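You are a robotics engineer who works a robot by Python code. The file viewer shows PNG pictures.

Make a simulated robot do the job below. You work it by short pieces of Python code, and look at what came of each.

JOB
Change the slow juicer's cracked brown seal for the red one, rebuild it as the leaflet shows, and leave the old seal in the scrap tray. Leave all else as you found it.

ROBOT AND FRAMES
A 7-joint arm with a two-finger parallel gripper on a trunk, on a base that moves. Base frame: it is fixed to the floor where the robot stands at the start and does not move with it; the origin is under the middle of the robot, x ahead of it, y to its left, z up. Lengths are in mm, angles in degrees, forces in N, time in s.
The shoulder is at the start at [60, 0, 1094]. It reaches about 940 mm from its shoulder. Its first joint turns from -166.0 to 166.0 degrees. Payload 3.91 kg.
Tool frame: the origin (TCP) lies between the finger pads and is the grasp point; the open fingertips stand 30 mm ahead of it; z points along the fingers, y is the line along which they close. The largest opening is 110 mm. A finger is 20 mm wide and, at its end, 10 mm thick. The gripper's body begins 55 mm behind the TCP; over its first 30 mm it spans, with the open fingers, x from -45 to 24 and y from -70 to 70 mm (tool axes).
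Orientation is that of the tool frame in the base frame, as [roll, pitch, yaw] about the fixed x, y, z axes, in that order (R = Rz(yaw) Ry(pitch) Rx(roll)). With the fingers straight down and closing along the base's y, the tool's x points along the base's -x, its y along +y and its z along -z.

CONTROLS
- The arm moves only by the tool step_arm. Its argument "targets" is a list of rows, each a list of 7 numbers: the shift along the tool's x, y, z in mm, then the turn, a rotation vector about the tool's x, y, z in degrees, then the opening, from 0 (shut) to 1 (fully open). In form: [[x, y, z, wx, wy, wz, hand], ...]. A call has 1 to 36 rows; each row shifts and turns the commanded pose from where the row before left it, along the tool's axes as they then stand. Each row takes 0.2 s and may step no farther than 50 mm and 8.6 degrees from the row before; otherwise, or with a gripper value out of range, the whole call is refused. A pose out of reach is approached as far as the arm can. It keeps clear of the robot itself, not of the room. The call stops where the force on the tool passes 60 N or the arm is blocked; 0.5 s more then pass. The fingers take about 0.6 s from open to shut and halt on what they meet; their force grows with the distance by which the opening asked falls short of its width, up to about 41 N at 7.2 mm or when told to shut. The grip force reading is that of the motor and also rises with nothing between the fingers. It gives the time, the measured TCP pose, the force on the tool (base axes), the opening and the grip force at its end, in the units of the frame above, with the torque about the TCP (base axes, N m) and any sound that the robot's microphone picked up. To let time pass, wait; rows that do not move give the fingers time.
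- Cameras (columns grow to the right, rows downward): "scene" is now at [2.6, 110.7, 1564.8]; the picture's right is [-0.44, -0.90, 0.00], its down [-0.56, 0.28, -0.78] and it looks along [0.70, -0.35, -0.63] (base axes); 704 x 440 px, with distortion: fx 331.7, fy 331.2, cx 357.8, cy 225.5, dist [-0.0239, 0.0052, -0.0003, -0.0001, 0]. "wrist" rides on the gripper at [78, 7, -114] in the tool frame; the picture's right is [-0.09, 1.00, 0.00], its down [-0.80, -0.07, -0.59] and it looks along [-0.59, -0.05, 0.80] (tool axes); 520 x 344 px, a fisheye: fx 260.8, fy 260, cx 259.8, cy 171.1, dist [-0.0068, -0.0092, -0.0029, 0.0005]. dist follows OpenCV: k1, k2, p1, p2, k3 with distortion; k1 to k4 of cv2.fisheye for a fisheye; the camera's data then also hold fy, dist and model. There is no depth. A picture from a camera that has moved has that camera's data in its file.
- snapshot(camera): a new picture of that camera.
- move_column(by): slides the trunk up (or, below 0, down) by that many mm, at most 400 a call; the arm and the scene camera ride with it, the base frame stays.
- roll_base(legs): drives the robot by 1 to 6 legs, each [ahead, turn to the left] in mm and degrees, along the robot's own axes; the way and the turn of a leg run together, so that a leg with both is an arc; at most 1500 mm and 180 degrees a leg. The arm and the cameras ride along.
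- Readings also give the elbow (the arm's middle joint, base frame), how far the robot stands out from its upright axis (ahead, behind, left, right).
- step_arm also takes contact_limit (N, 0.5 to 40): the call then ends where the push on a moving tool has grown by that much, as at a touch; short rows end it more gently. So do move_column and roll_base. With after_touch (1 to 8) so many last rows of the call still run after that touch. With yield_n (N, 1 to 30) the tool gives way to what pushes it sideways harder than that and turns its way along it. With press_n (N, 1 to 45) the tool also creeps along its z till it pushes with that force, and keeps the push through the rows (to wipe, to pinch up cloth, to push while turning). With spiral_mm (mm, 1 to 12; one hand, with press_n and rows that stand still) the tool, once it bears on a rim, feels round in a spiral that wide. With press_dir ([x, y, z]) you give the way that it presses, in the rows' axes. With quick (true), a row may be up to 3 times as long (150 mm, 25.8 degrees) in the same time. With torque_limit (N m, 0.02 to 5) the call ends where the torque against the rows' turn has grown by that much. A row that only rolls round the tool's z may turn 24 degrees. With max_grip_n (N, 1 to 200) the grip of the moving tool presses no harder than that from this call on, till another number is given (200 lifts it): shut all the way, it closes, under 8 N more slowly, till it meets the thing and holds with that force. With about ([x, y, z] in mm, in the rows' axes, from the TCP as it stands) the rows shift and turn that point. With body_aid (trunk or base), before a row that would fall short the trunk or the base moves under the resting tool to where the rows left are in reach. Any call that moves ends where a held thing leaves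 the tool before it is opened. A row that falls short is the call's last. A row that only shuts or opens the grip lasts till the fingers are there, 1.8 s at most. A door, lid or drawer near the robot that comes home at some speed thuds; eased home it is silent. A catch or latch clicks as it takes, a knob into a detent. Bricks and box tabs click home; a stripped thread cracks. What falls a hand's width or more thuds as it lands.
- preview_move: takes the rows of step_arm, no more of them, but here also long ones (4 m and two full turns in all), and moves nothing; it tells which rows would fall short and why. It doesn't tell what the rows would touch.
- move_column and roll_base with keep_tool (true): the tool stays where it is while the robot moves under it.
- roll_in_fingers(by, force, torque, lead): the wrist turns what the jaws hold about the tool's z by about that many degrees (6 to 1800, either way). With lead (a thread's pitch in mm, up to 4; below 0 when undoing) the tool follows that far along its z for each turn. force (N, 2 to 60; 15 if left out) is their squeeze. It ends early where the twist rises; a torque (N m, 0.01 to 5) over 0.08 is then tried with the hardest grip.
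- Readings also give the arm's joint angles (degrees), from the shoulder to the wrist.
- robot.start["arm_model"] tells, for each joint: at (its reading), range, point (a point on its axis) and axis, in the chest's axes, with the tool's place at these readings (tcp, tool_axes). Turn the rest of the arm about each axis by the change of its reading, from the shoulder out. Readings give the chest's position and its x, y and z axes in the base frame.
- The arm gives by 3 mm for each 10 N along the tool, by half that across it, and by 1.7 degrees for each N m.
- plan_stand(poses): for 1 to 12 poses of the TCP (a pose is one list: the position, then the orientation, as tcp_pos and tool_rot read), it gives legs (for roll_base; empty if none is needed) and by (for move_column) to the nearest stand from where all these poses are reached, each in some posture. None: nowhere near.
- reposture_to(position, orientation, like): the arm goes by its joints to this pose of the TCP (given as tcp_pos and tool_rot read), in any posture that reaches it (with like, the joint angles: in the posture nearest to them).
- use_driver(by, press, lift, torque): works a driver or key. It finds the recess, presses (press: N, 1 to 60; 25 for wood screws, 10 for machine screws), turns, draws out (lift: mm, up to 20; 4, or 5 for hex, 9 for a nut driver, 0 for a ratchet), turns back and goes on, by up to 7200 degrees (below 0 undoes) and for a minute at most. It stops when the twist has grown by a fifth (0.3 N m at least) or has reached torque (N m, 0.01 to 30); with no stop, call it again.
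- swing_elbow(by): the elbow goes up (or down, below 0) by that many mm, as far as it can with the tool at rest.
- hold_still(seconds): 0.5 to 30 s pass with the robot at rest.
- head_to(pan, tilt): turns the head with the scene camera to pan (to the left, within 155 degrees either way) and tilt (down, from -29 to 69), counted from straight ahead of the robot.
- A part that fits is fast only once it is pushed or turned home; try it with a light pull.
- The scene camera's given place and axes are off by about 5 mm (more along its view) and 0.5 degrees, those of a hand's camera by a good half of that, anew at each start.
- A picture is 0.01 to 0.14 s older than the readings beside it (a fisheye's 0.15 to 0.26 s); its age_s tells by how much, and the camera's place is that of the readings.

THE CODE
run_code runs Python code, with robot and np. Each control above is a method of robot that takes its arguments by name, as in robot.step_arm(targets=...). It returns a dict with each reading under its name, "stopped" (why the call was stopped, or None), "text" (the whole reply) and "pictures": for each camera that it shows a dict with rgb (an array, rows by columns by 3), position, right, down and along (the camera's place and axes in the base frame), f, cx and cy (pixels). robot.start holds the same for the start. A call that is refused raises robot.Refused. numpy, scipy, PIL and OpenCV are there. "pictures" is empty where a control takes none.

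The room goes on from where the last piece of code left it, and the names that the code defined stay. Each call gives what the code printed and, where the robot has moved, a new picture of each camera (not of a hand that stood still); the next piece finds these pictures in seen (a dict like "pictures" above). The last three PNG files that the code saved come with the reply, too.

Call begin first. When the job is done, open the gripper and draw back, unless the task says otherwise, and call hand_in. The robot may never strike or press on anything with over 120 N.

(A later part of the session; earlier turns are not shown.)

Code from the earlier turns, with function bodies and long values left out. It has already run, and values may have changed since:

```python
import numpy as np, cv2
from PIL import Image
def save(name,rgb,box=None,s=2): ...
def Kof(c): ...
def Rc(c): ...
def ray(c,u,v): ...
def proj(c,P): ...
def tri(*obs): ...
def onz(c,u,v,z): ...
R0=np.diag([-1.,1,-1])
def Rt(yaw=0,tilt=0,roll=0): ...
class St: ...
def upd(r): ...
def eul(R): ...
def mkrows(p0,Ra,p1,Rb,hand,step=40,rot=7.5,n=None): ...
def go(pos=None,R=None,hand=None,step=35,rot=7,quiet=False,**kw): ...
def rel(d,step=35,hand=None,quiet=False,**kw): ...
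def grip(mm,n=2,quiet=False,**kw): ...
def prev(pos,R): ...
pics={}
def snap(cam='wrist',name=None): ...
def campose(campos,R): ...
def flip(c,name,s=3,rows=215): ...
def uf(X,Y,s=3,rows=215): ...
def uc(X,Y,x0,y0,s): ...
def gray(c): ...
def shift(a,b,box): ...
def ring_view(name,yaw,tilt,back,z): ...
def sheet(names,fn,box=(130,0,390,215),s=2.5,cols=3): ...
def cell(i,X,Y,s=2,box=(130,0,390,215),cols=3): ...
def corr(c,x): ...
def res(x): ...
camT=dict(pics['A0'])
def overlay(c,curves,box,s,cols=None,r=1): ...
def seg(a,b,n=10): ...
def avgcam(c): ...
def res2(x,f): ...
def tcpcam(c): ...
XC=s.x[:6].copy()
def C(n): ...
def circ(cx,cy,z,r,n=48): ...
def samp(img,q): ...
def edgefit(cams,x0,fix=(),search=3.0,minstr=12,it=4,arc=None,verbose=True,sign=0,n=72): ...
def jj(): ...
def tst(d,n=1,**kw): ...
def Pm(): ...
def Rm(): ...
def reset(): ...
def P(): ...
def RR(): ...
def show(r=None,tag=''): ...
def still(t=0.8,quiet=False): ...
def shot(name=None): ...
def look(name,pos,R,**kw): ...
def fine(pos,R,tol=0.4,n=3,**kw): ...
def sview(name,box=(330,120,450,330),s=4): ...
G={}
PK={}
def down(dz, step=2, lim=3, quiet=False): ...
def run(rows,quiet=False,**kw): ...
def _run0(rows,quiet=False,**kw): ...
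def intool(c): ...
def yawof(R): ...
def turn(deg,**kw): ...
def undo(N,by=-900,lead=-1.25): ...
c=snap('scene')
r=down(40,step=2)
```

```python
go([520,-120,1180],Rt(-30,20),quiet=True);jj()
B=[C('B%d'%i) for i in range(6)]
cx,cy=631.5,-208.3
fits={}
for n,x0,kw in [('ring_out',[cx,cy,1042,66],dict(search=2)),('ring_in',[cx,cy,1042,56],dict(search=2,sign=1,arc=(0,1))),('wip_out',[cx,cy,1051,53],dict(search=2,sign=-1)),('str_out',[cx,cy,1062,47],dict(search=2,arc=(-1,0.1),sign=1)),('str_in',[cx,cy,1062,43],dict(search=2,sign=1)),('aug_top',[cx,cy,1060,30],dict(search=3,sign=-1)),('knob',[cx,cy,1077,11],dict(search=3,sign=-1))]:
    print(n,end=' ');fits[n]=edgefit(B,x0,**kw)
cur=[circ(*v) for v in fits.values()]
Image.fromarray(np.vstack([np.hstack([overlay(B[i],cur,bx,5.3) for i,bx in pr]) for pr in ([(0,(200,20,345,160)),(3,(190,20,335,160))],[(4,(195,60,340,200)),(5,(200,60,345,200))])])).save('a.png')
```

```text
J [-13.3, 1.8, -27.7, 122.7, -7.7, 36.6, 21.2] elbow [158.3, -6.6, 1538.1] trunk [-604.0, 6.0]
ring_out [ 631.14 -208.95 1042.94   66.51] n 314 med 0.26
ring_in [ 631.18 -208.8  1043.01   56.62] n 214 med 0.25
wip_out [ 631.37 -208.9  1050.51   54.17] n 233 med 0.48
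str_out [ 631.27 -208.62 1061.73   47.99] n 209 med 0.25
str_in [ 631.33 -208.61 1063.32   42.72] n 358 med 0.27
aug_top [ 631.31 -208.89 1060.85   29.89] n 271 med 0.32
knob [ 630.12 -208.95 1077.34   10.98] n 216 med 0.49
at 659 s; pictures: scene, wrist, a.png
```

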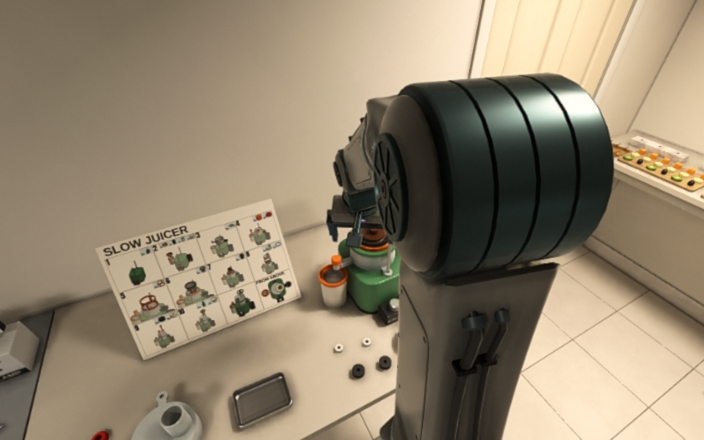

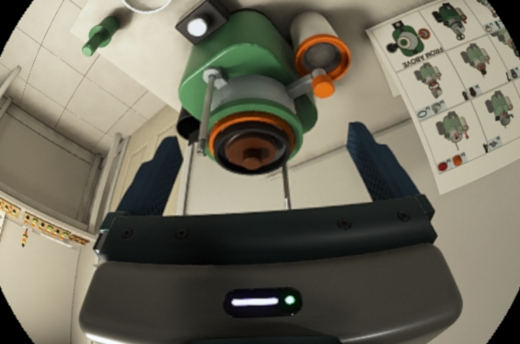

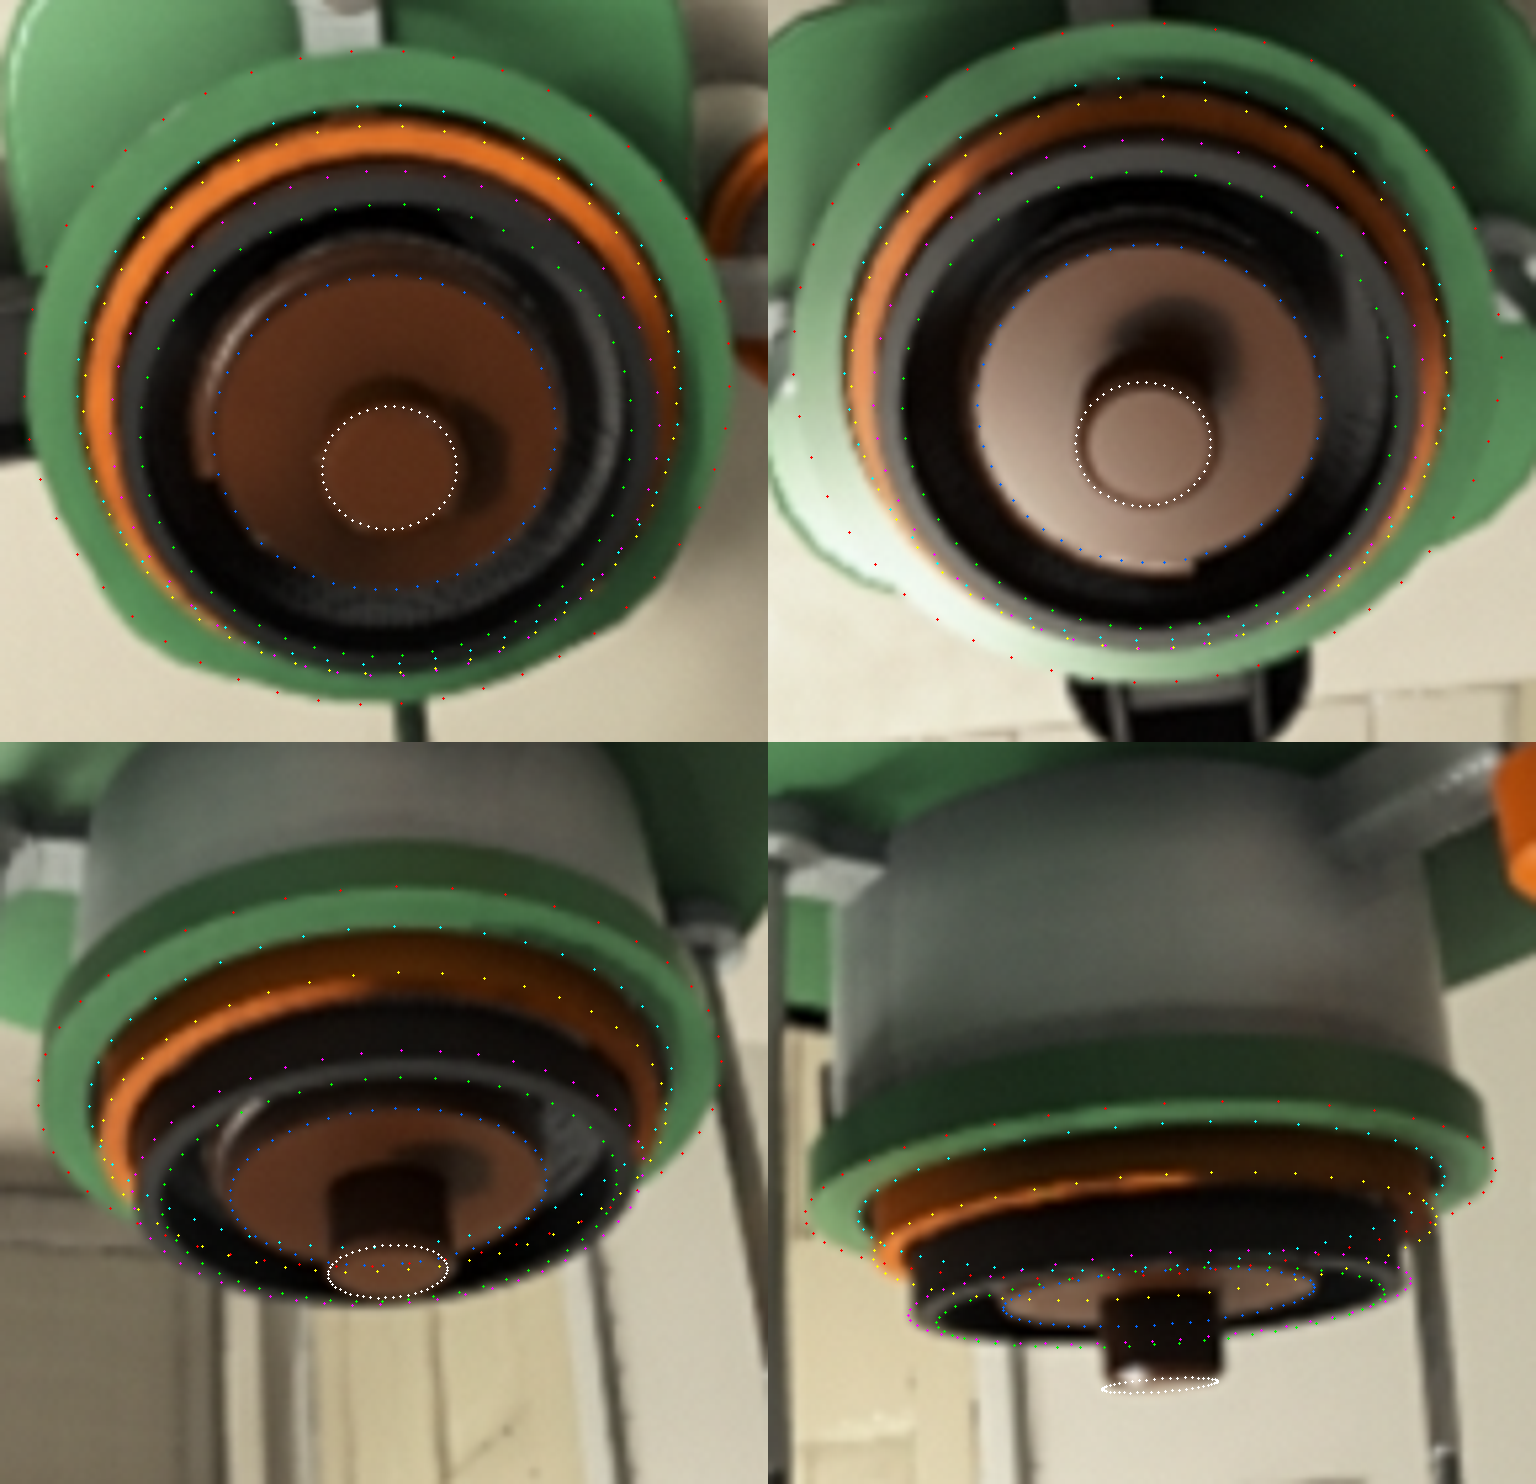

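```python
CJ=np.array([631.3,-208.6])
go([600,-200,1180],Rt(),hand=42/110,quiet=True);fine([*CJ,1160],Rt());jj()
fine([*CJ,1093.5],Rt(),step=8,contact_limit=4);shot('a0')
grip(0,n=6,max_grip_n=30);still();G['auger']=(P(),RR());shot('a1')
for i in range(4):
    r=rel([0,0,5],step=1.7,contact_limit=7,quiet=True);still(0.5)
    if r['stopped']: break
shot('a2');sheet(['a0','a1','a2'],'a.png',box=(180,50,350,215),s=3)
```

```text
J [7.0, 32.2, -22.4, 82.4, 12.7, 68.1, -31.2] elbow [339.8, -41.9, 1464.9] trunk [-604.0, 6.0]
 t 668.1 est [ 631.3 -208.6 1093.5] p [632.3, -208.6, 1095.2] rot [179.9, -0.1, -179.9] F [-0.7, -0.1, 0.8] T [-0.01, 0.0, 0.0] gap 23.3 gf 24.8  {'mean force': [0.04, 0.36, 0.26]}
  still: p [632.3, -208.6, 1095.2] [179.9, -0.1, -179.9] meanF [-0.19, 0.52, 0.51] T [0.03, -0.04, -0.02] gap 23.3 
  still: p [630.7, -209.6, 1097.6] [179.9, -0.1, -179.8] meanF [0.03, -0.02, -1.74] T [0.0, 0.03, -0.01] gap 23.3 
  still: p [631.3, -208.5, 1103.5] [179.9, -0.1, -179.8] meanF [0.31, 0.62, -1.48] T [0.02, 0.0, -0.01] gap 23.3 
  still: p [631.1, -208.9, 1107.9] [179.9, -0.1, -179.8] meanF [0.07, 0.0, -1.68] T [0.0, 0.0, 0.03] gap 23.3 
  still: p [630.9, -209.6, 1113.2] [179.9, -0.1, -179.8] meanF [0.07, 0.61, -1.72] T [0.01, -0.01, -0.02] gap 23.3
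at 676 s; pictures: scene, wrist, a.png
```

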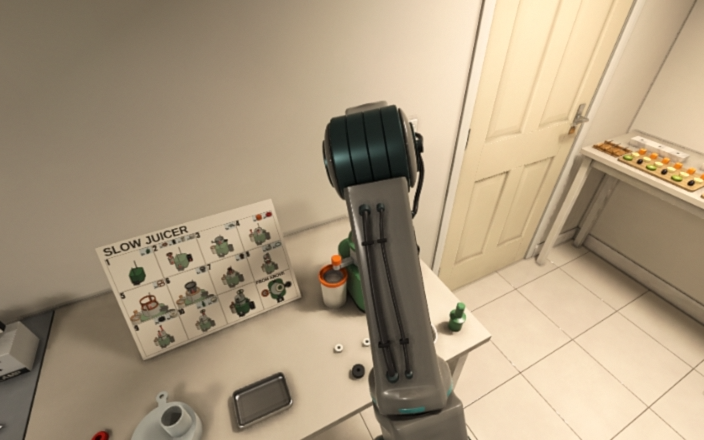

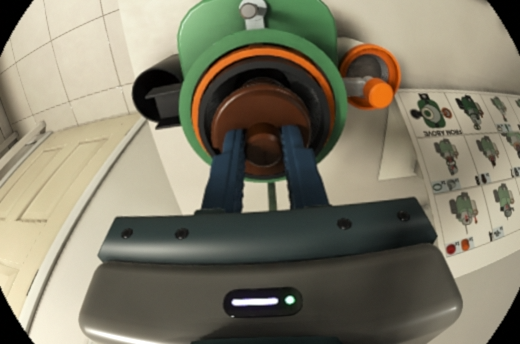

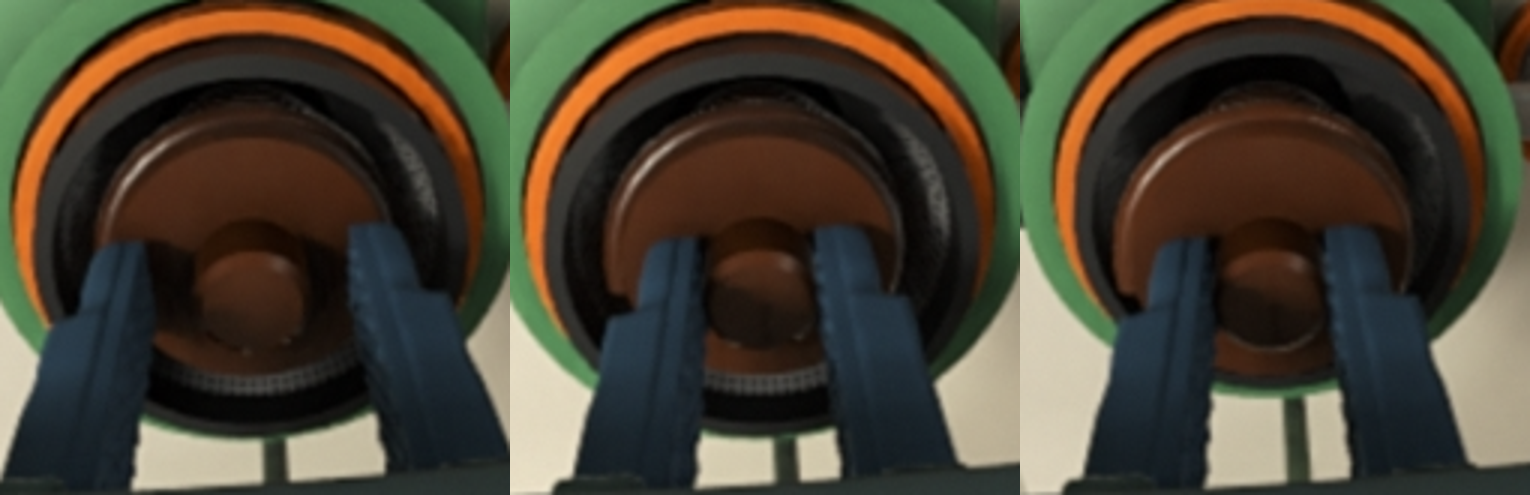

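```python
r=rel([0,0,40],step=4,contact_limit=6);shot('a3');assert not r['stopped']
r=rel([0,0,80],step=10,contact_limit=6);shot('a4');assert not r['stopped']
go([560,-40,1233],Rt(),quiet=True,step=25);go([430,40,1150],Rt(),quiet=True,step=25);jj()
r=upd(robot.head_to(pan=-12,tilt=45))
c=snap('scene');u,v=proj(c,P()-[0,0,60])[0];print(u,v);save('b.png',c['rgb'],(int(u)-70,int(v)-70,int(u)+70,int(v)+70),5)
sheet(['a3','a4'],'a.png',box=(180,0,350,215),s=3)
```

```text
t 677.9 est [ 631.  -208.9 1153.3] p [631.2, -209.1, 1154.0] rot [179.9, -0.1, -179.9] F [-0.4, -0.1, -1.8] T [0.0, -0.04, 0.0] gap 23.3 gf 25.3  
 t 682.0 est [ 631.1 -208.7 1233.5] p [631.2, -207.9, 1234.3] rot [179.9, -0.1, -179.8] F [0.0, 0.5, -2.2] T [0.03, 0.04, 0.0] gap 23.3 gf 24.7  
J [-20.3, -2.1, -13.1, 130.1, -0.6, 51.7, 7.5] elbow [133.5, -1.5, 1538.8] trunk [-604.0, 6.0]
364.1719422607496 277.73433972246494
at 689 s; pictures: scene, wrist, b.png, a.png
```

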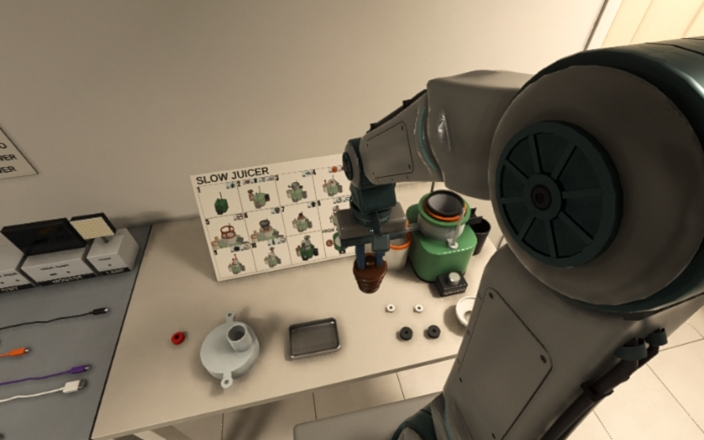

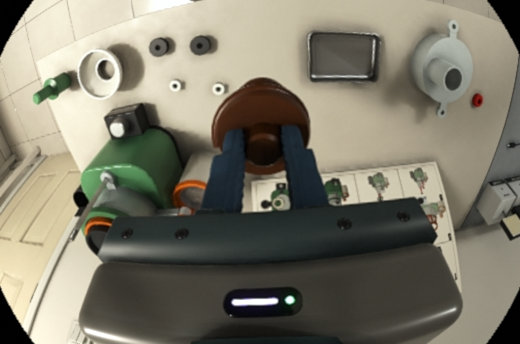

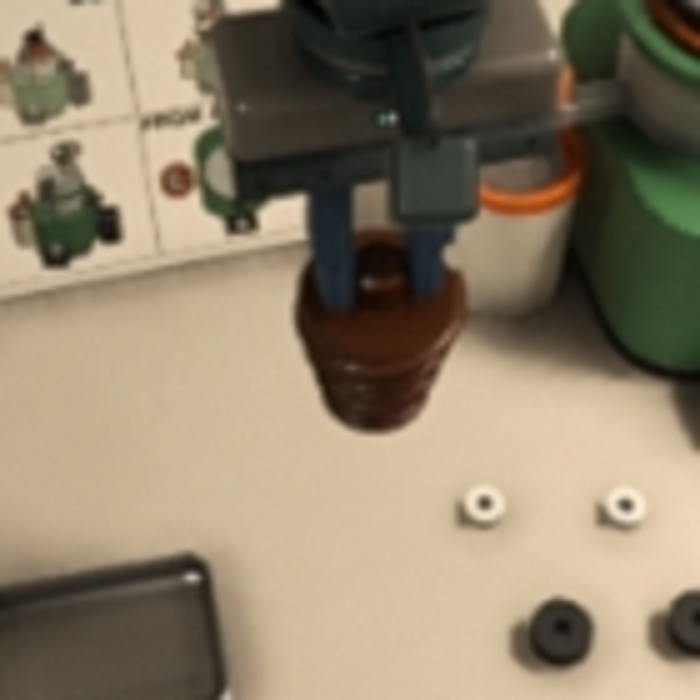

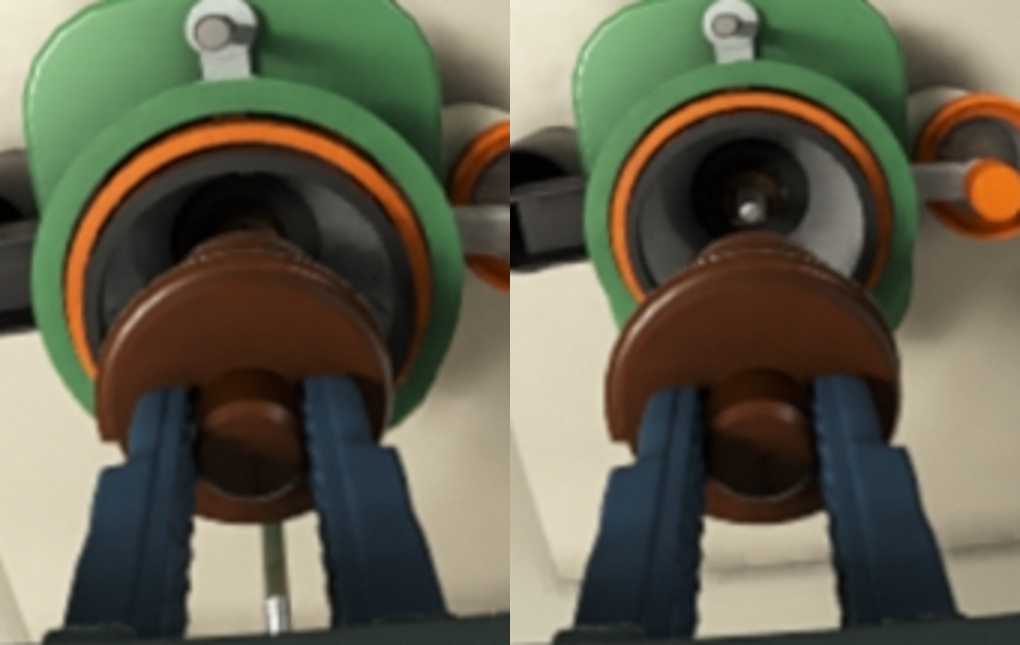

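```python
fine([415,42,970],Rt(),step=20);jj()
r=down(45,step=2.5);still();assert r['stopped']
rel([0,0,-0.7],quiet=True);F=still()
PK['auger']=(P(),RR());shot('a5');grip(44,n=4,quiet=True);shot('pk_auger')
rel([0,0,50],step=10,quiet=True)
go([450,20,1190],Rt(),hand=1,quiet=True)
look('D0',[625,-208,1170],Rt());look('D1',[660,-208,1160],Rt())
sheet(['a5','pk_auger'],'b.png',box=(180,50,350,215),s=3)
sheet(['D0','D1'],'a.png',box=(190,0,350,160),s=4.8)
```

```text
J [-16.9, 21.4, -9.9, 142.5, 12.5, 16.6, -4.4] elbow [273.5, 45.7, 1500.3] trunk [-604.0, 6.0]
  TOUCH t 695.5 est [415.   42.  948.6] p [415.6, 41.7, 948.6] [-180.0, 0.2, -179.9] F [0.0, 0.5, -2.6] T [0.0, 0.0, 0.03] gap 23.3 
  still: p [415.7, 41.7, 948.7] [-180.0, 0.2, -179.9] meanF [-0.14, -0.21, -2.01] T [0.03, 0.0, -0.01] gap 23.3 
  still: p [415.2, 42.5, 948.5] [-180.0, 0.1, -180.0] meanF [-0.25, 0.1, -0.32] T [-0.01, 0.07, -0.01] gap 23.3
at 709 s; pictures: scene, wrist, b.png, a.png
```

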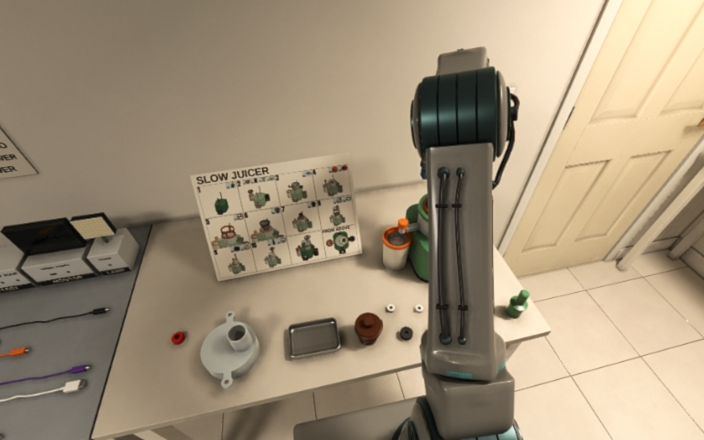

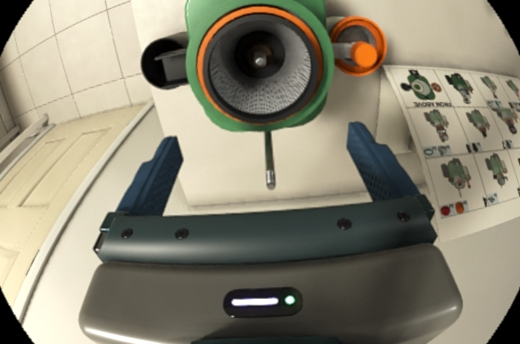

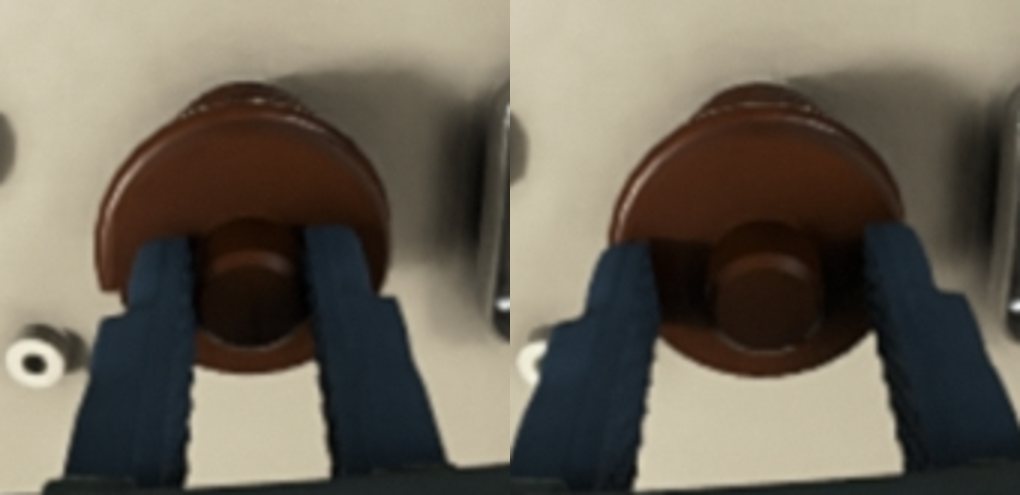

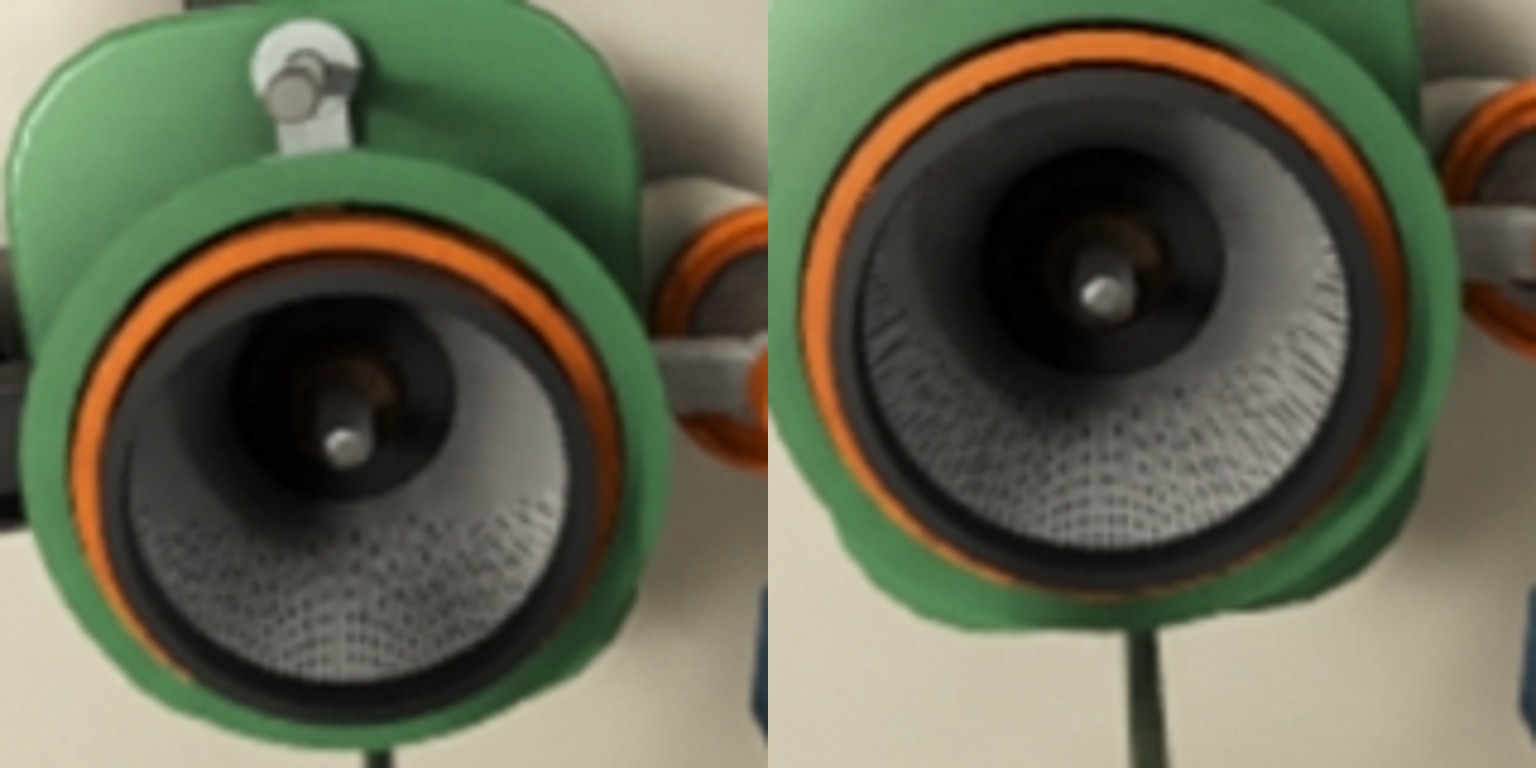

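```python
fine([*CJ,1140],Rt())
fine([*CJ,1084.5],Rt(),step=7,contact_limit=4);shot('t0')
grip(0,n=6,max_grip_n=20);still();G['strainer']=(P(),RR());shot('t1')
for i in range(4):
    r=rel([0,0,5],step=1.7,contact_limit=6,quiet=True);still(0.5)
    if r['stopped']: break
shot('t2');sheet(['t0','t1','t2'],'a.png',box=(150,30,380,215),s=2.25)
```

```text
t 715.8 est [ 631.3 -208.6 1084.5] p [633.3, -207.5, 1084.3] rot [179.9, -0.1, 179.6] F [0.0, -0.2, 0.1] T [0.03, 0.0, -0.01] gap 95.5 gf 19.5  {'mean force': [-0.02, -0.04, 0.27]}
  still: p [633.3, -207.5, 1084.3] [179.9, -0.1, 179.6] meanF [-0.37, -0.32, 0.56] T [0.02, 0.01, -0.01] gap 95.5 
  still: p [632.5, -208.5, 1089.3] [179.9, -0.1, 179.6] meanF [0.24, -0.14, -1.02] T [0.02, -0.01, -0.03] gap 95.5 
  still: p [632.4, -208.4, 1093.2] [179.9, -0.1, 179.6] meanF [-0.1, 0.17, -0.47] T [0.02, -0.04, 0.01] gap 95.5 
  still: p [632.8, -207.7, 1100.4] [179.9, -0.1, 179.6] meanF [-0.01, -0.2, -0.99] T [0.0, -0.01, 0.02] gap 95.5 
  still: p [632.2, -209.0, 1105.6] [179.9, -0.1, 179.6] meanF [-0.36, 0.0, -0.96] T [-0.03, 0.03, 0.01] gap 95.5
at 723 s; pictures: scene, wrist, a.png
```

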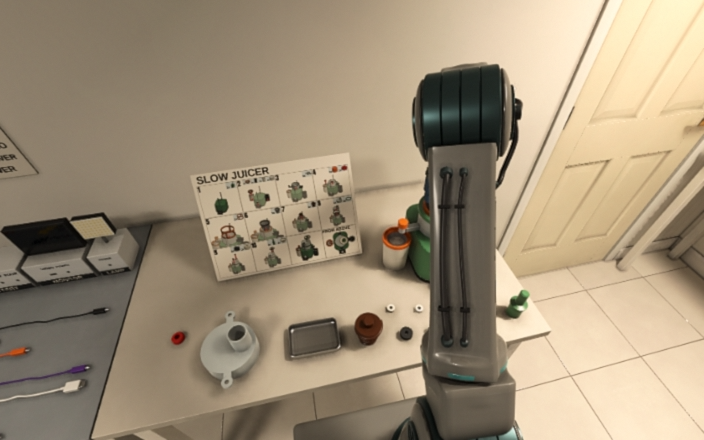

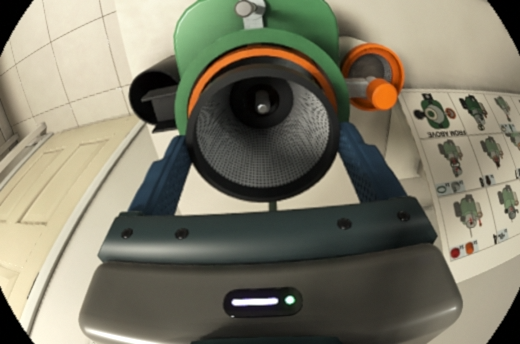

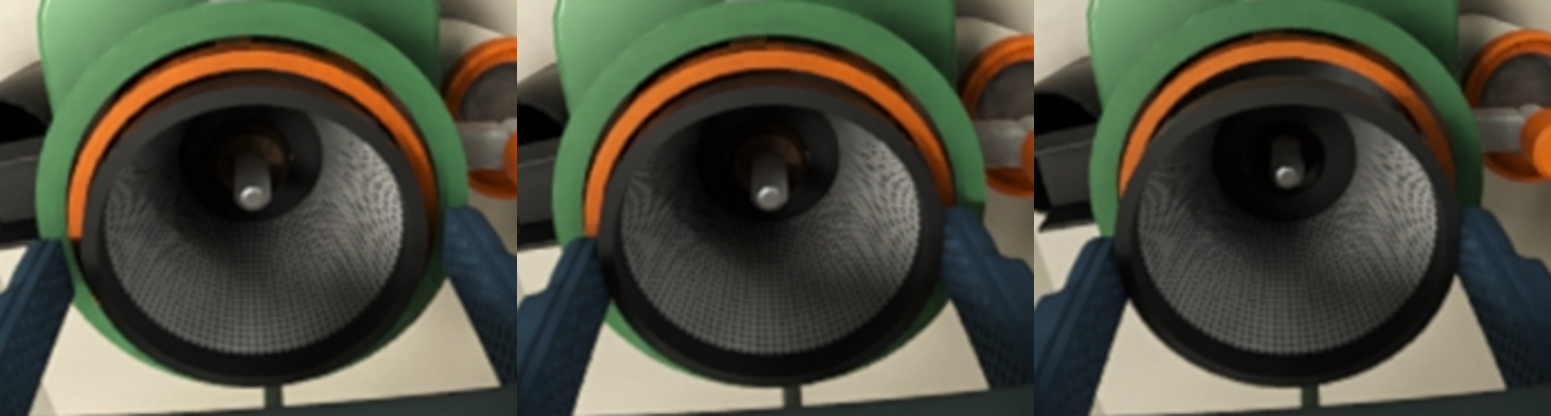

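```python
r=rel([0,0,45],step=4,contact_limit=6);shot('t3');assert not r['stopped']
r=rel([0,0,85],step=10,contact_limit=6);shot('t4');assert not r['stopped']
go([560,70,1235],Rt(),quiet=True,step=25);fine([555,85,985],Rt(),step=20);jj()
r=down(50,step=2.5);still();assert r['stopped']
rel([0,0,-0.5],quiet=True);F=still()
PK['strainer']=(P(),RR());shot('t5');grip(110,n=4,quiet=True);shot('pk_strainer')
rel([0,0,50],step=10,quiet=True)
go([540,60,1190],Rt(),hand=1,quiet=True)
look('E0',[625,-208,1170],Rt());look('E1',[670,-208,1160],Rt());look('E2',[631,-240,1160],Rt(-90));look('E3',[631,-180,1160],Rt(-90))
sheet(['t5','pk_strainer'],'b.png',box=(150,30,380,215),s=3)
sheet(['E0','E1','E2','E3'],'a.png',box=(190,0,350,160),s=4.8,cols=2)
```

```text
t 726.3 est [ 631.7 -208.6 1149.4] p [631.9, -209.8, 1148.9] rot [179.9, -0.1, 179.6] F [-0.6, -0.9, -1.4] T [-0.01, -0.01, 0.01] gap 95.5 gf 20.0  
 t 730.8 est [ 631.6 -208.7 1234.4] p [631.1, -209.1, 1234.3] rot [179.9, 0.0, 179.7] F [-0.6, 0.4, -1.6] T [0.01, 0.02, 0.0] gap 95.5 gf 18.9  
J [-22.0, 32.3, -13.8, 115.8, 13.3, 33.4, -1.0] elbow [331.6, 78.8, 1461.0] trunk [-605.0, 5.0]
  TOUCH t 743.2 est [555.   85.  951.4] p [554.8, 84.9, 951.4] [179.9, 0.1, -179.9] F [-0.3, -1.0, 1.3] T [-0.01, -0.03, -0.01] gap 95.5 
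  still: p [554.7, 84.9, 951.4] [179.9, 0.1, -179.9] meanF [0.69, 0.18, 0.45] T [0.06, 0.0, 0.03] gap 95.5 
  still: p [554.7, 84.9, 951.4] [179.9, 0.1, -179.9] meanF [0.37, -0.2, 0.44] T [0.03, -0.05, -0.05] gap 95.5 
  large innovation [-3.2 -1.4 -2.9]
at 762 s; pictures: scene, wrist, b.png, a.png
```

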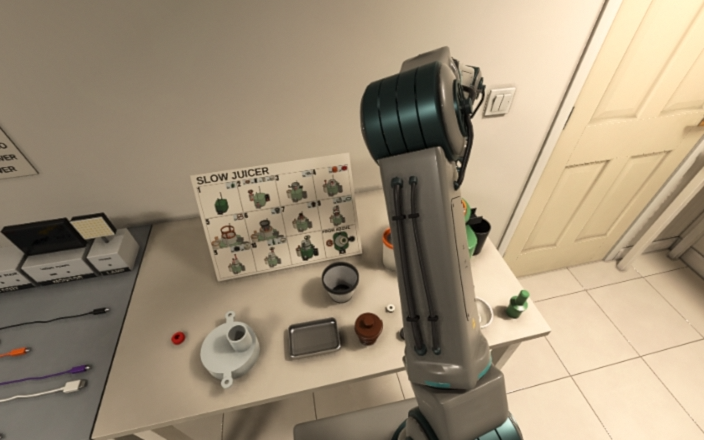

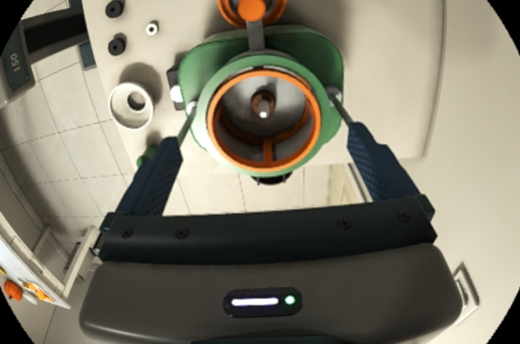

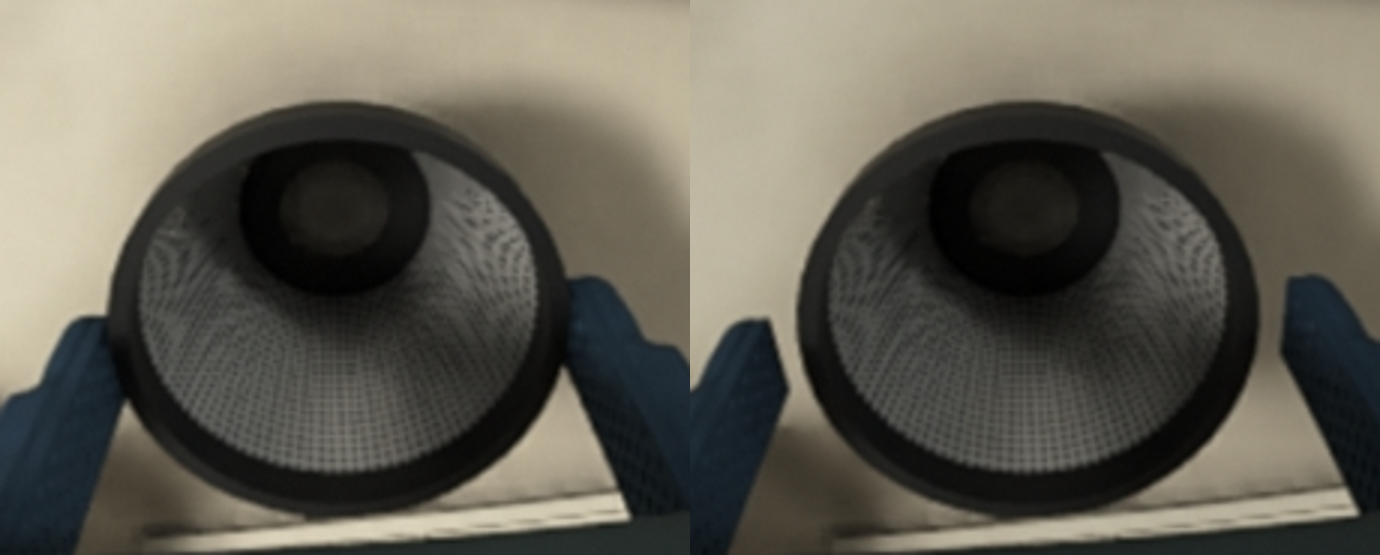

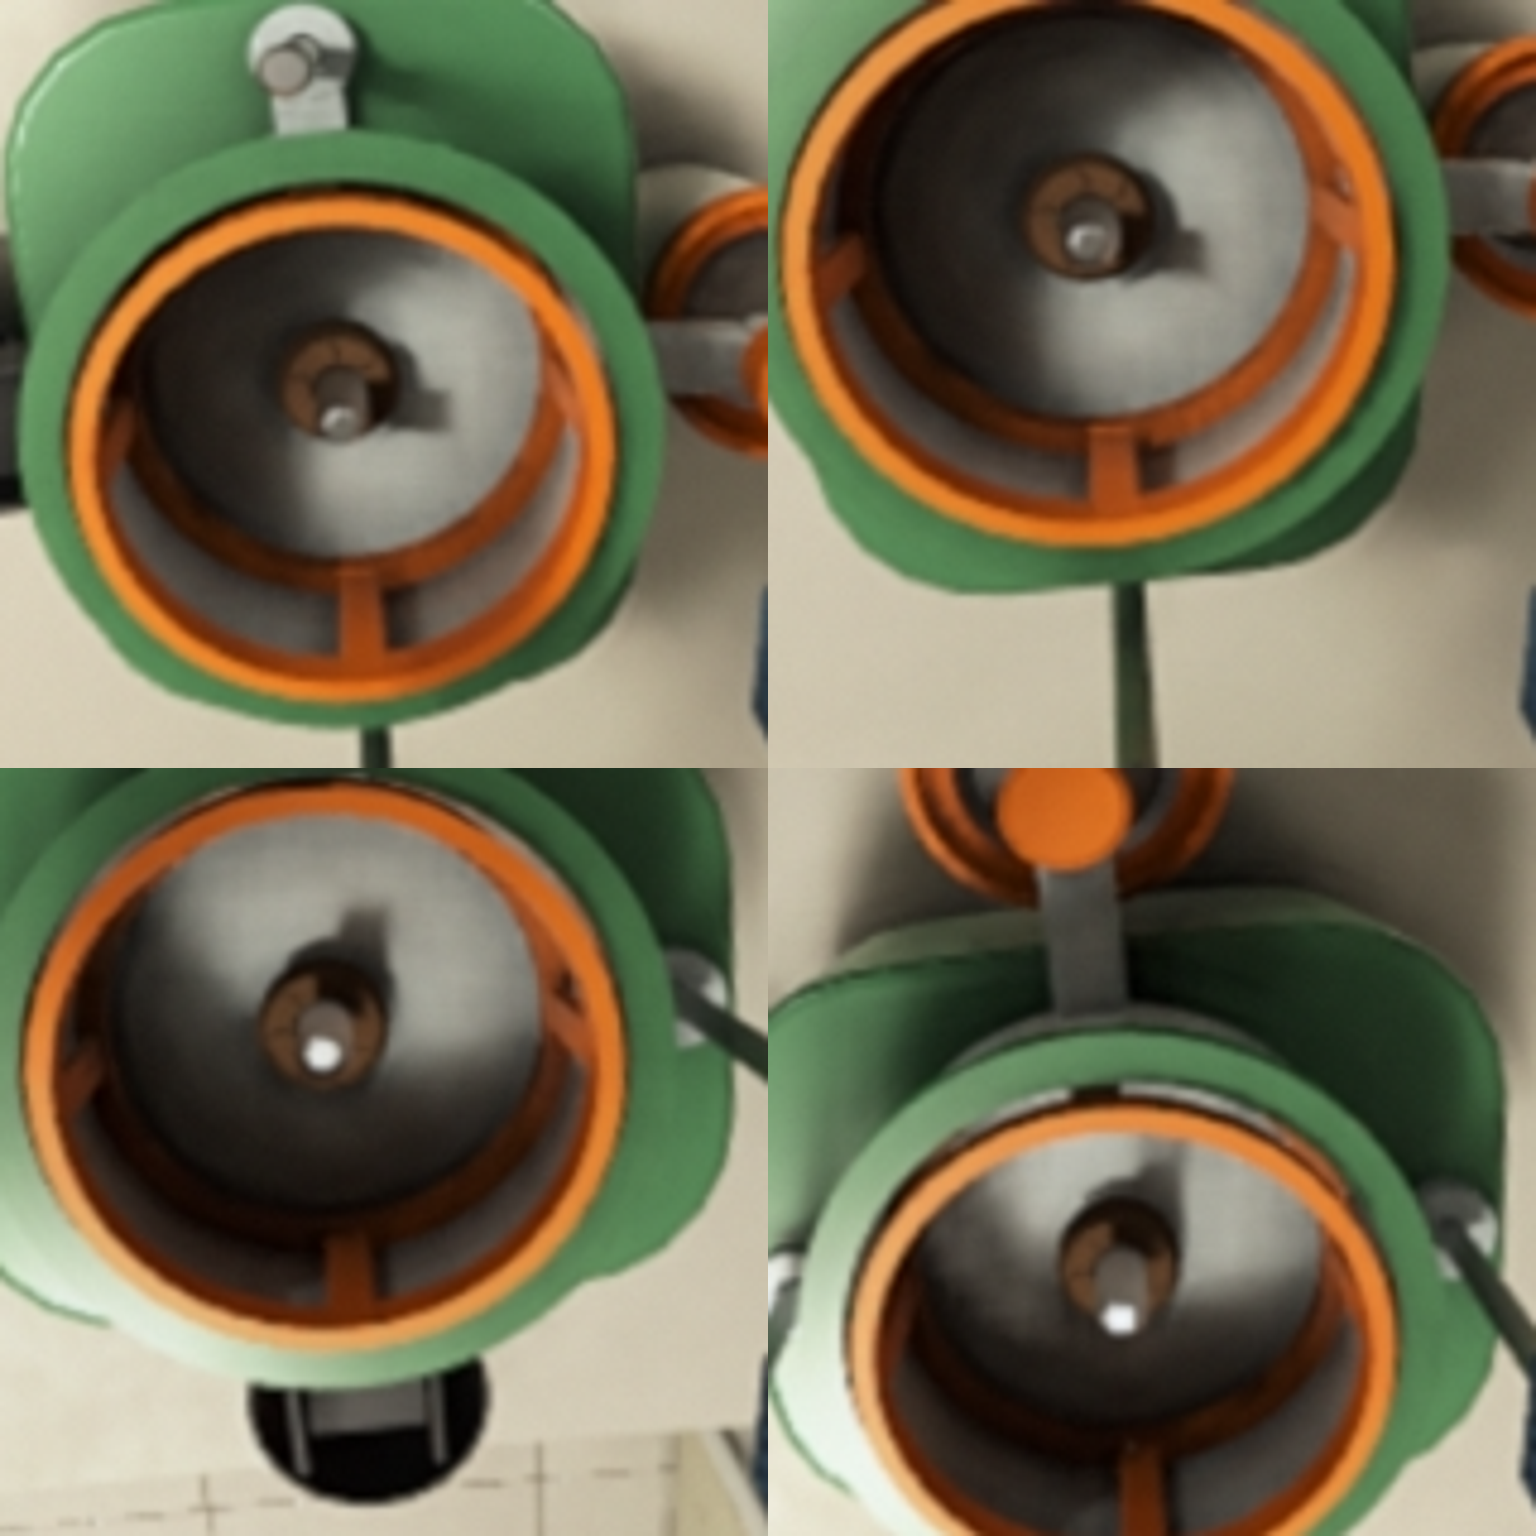

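```python
E=[C('E%d'%i) for i in range(4)]
wo=edgefit(E,[*CJ,1051.5,54],search=1.5,sign=-1)
wo2=edgefit(E,[*CJ,1051.5,54],search=1.5,fix=(2,))
wi=edgefit(E,[*CJ,1051.5,49],search=1.5,sign=1)
tip=tri(*[(E[i],*cell(i,*q,s=4.8,box=(190,0,350,160),cols=2)) for i,q in enumerate([(338,421),(1088,241),(322,1055),(1121,1320)])]);print(tip)
so=edgefit(E,[*CJ,995,14.5],search=2,minstr=6)
Image.fromarray(np.hstack([overlay(E[i],[circ(*wo),circ(*wi),circ(*so),circ(*CJ,984,49)],(190,0,350,160),4.8) for i in (0,2)])).save('a.png')
```

```text
[ 631.24 -208.65 1051.28   53.99] n 245 med 0.27
[ 631.15 -208.61 1051.5    53.98] n 265 med 0.26
[ 631.26 -208.61 1051.24   49.13] n 253 med 0.28
(array([ 630.6, -209.1, 1023.4]), [1.1, 0.6, 0.6, 0.5])
[ 631.43 -207.43  993.85   14.11] n 201 med 0.48
at 762 s; pictures: a.png
```

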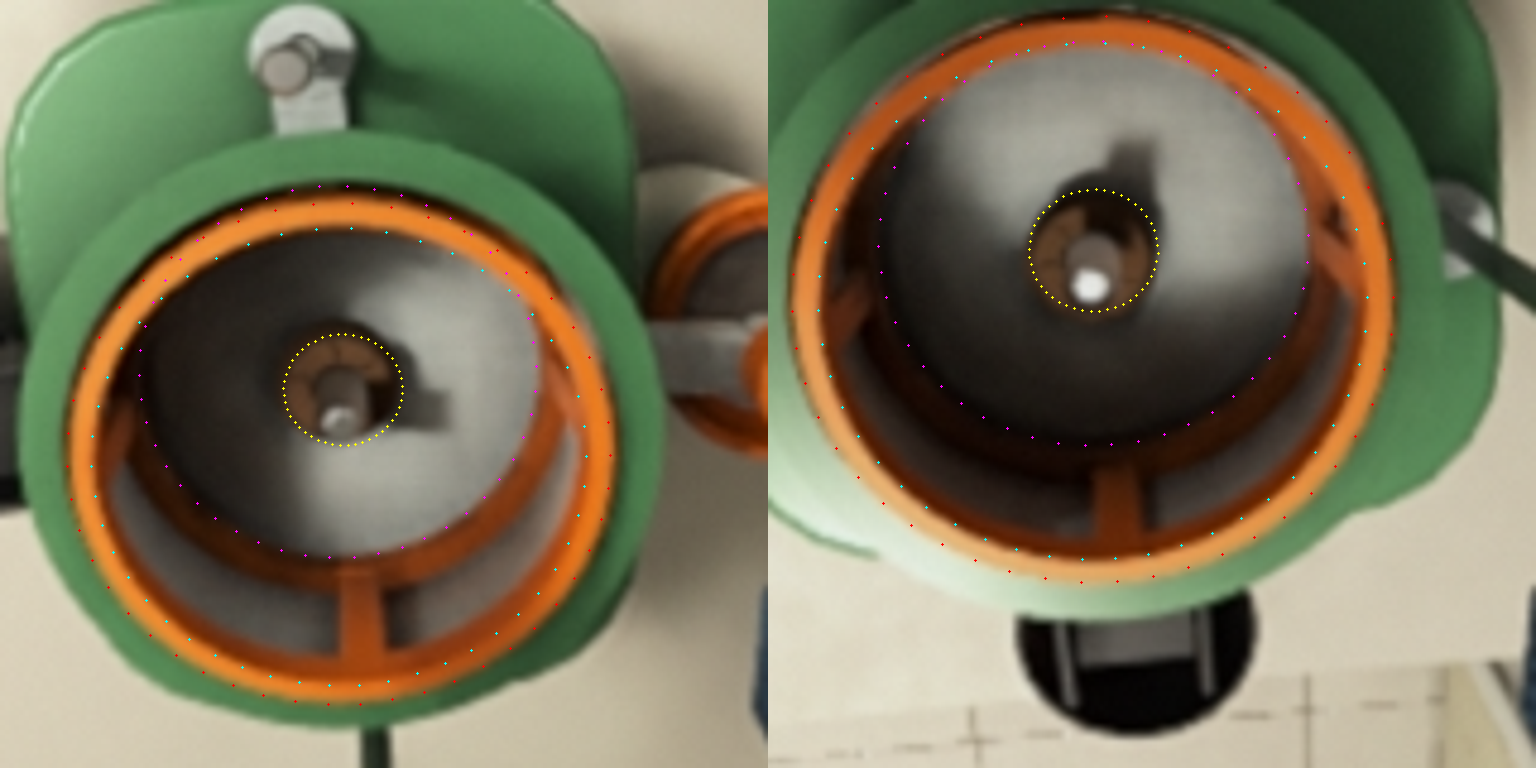

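```python
def toolcam(c):
    """camera placed in a frame whose origin is the TCP and axes are those of the nominal down pose (yaw 0)"""
    c2=dict(corr(camT,XC));c2['rgb']=c['rgb']
    for k in ('position','right','down','along'): c2[k]=R0@c2[k]
    return c2
go([*CJ,1160],Rt(),quiet=True);fine([*CJ,1120],Rt(),step=15);fine([*CJ,1085],Rt(),step=6,contact_limit=3);show()
for n in ('t1',): print(edgefit([toolcam(pics[n])],[0,0,-21.5,48],search=2,sign=1,fix=(2,),arc=(-1,-0.1)))
for i in range(3):
    c=shot('w0');w=edgefit([toolcam(c)],[0,0,-33.7,54],search=2,sign=-1,fix=(3,));w2=edgefit([toolcam(c)],[0,0,-33.7,49.13],search=2,sign=1,fix=(3,))
    e=(w+w2)/2
    if abs(e[1])<0.3: break
    rel([0,e[1],0],quiet=True)
Image.fromarray(overlay(toolcam(c),[circ(*w),circ(*w2)],(150,30,380,215),5)).save('a.png')
```

```text
t 769.1 est [ 631.3 -208.6 1085. ] p [631.5, -208.6, 1087.5] rot [-179.9, 0.0, 179.9] F [-0.4, 0.1, 0.0] T [-0.01, 0.02, 0.01] gap 110.1 gf 0.0  
[-13.05   0.47 -21.5   57.68] n 25 med 0.23
[-13.05   0.47 -21.5   57.68]
[  0.4    0.33 -35.62  54.  ] n 65 med 0.24
[  0.35   0.36 -35.6   49.13] n 50 med 0.23
[  0.14  -0.63 -34.46  54.  ] n 66 med 0.21
[  0.14  -0.65 -34.52  49.13] n 49 med 0.25
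[ -0.41  -0.06 -34.6   54.  ] n 66 med 0.21
[ -0.51  -0.06 -34.41  49.13] n 50 med 0.23
at 772 s; pictures: scene, wrist, a.png
```

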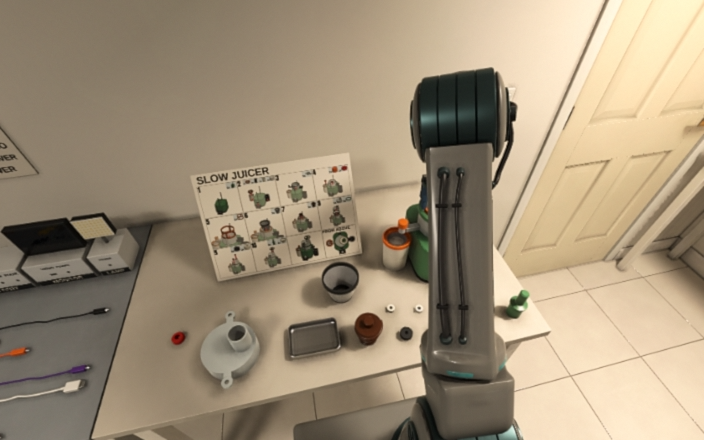

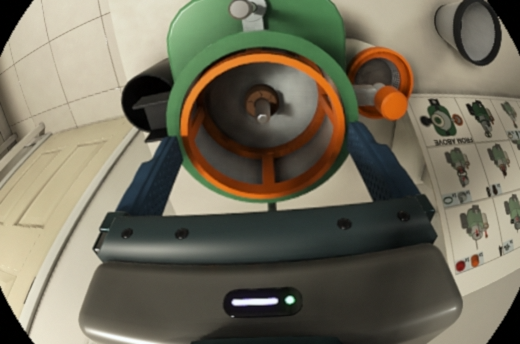

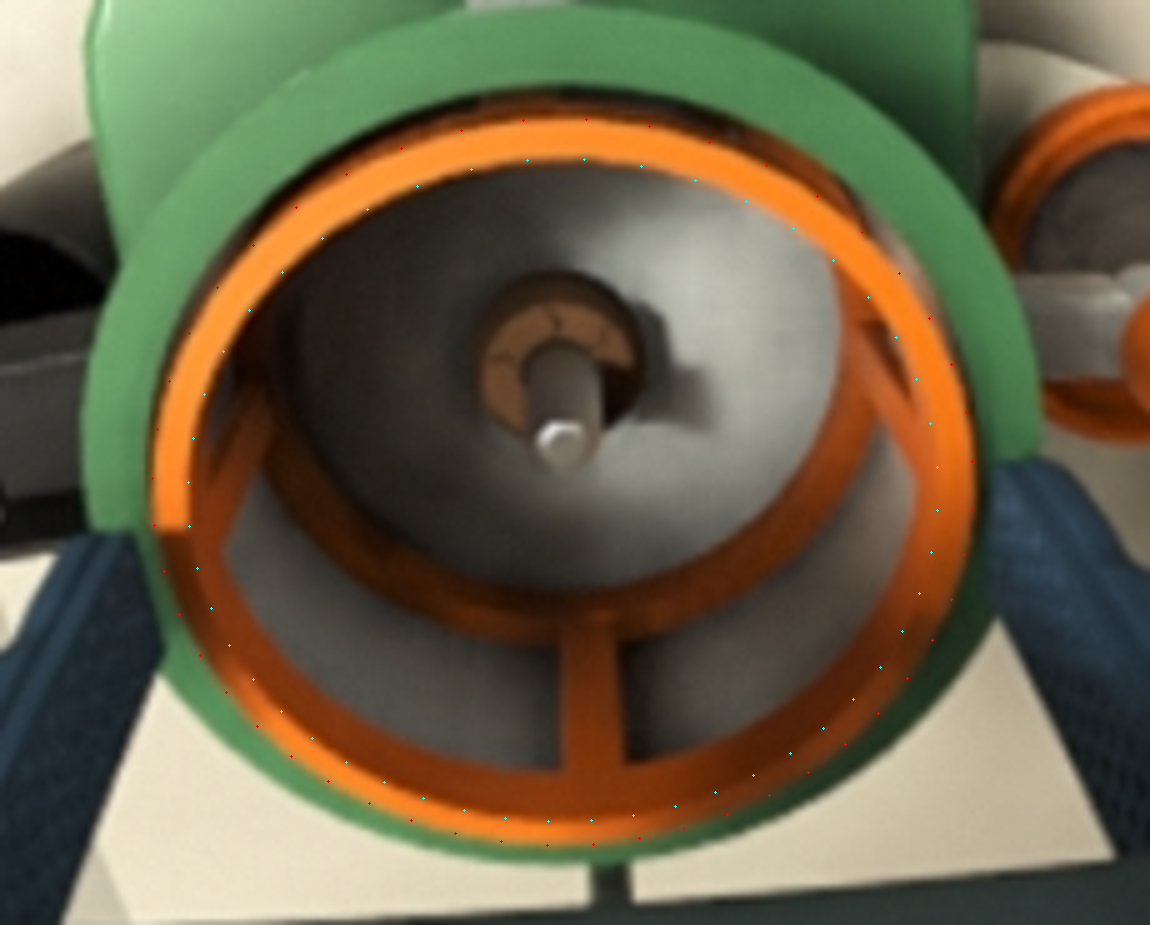

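```python
r=down(11,step=1,lim=3);still()
assert not r['stopped']
grip(0,n=5,max_grip_n=20);still();G['wiper']=(P(),RR());c=shot('w1')
print(edgefit([toolcam(c)],[0,0,-23.5,49.13],search=2,sign=1,fix=(3,)))
for i in range(3):
    r=rel([0,0,5],step=1.7,contact_limit=5,quiet=True);still(0.5)
    if r['stopped']: break
shot('w2');sheet(['w1','w2'],'a.png',box=(150,20,380,215),s=3.3)
```

```text
t 774.3 est [ 631.6 -209.1 1074. ] p [632.7, -209.9, 1073.9] rot [-179.9, 0.0, 179.9] F [0.4, -0.7, 0.1] T [0.0, -0.04, 0.03] gap 110.1 gf 0.1  
  still: p [632.8, -209.9, 1074.0] [-179.9, 0.0, 179.9] meanF [0.07, -0.09, 0.02] T [0.0, 0.04, 0.0] gap 110.1 
 t 776.4 est [ 631.6 -209.1 1074. ] p [632.8, -209.9, 1073.9] rot [-179.9, 0.0, 179.9] F [-0.7, 0.1, -0.2] T [0.0, 0.0, -0.01] gap 108.2 gf 19.8  {'mean force': [-0.07, -0.27, 0.16]}
  still: p [632.8, -209.9, 1073.9] [-179.9, 0.0, 179.9] meanF [-0.04, 0.07, 0.21] T [0.01, 0.0, 0.01] gap 108.2 
[ -0.04   0.07 -23.28  49.13] n 53 med 0.24
[ -0.04   0.07 -23.28  49.13]
  still: p [631.2, -208.6, 1079.4] [-179.9, 0.0, 179.9] meanF [0.32, 0.06, -0.38] T [0.02, -0.03, -0.02] gap 108.2 
  still: p [632.3, -208.5, 1084.9] [-179.9, 0.0, 179.9] meanF [0.33, 0.34, -0.21] T [-0.01, 0.02, 0.03] gap 108.2 
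  still: p [631.7, -207.0, 1090.5] [-179.9, 0.0, 179.9] meanF [0.0, 0.02, -0.27] T [0.02, -0.03, 0.01] gap 108.2
at 783 s; pictures: scene, wrist, a.png
```

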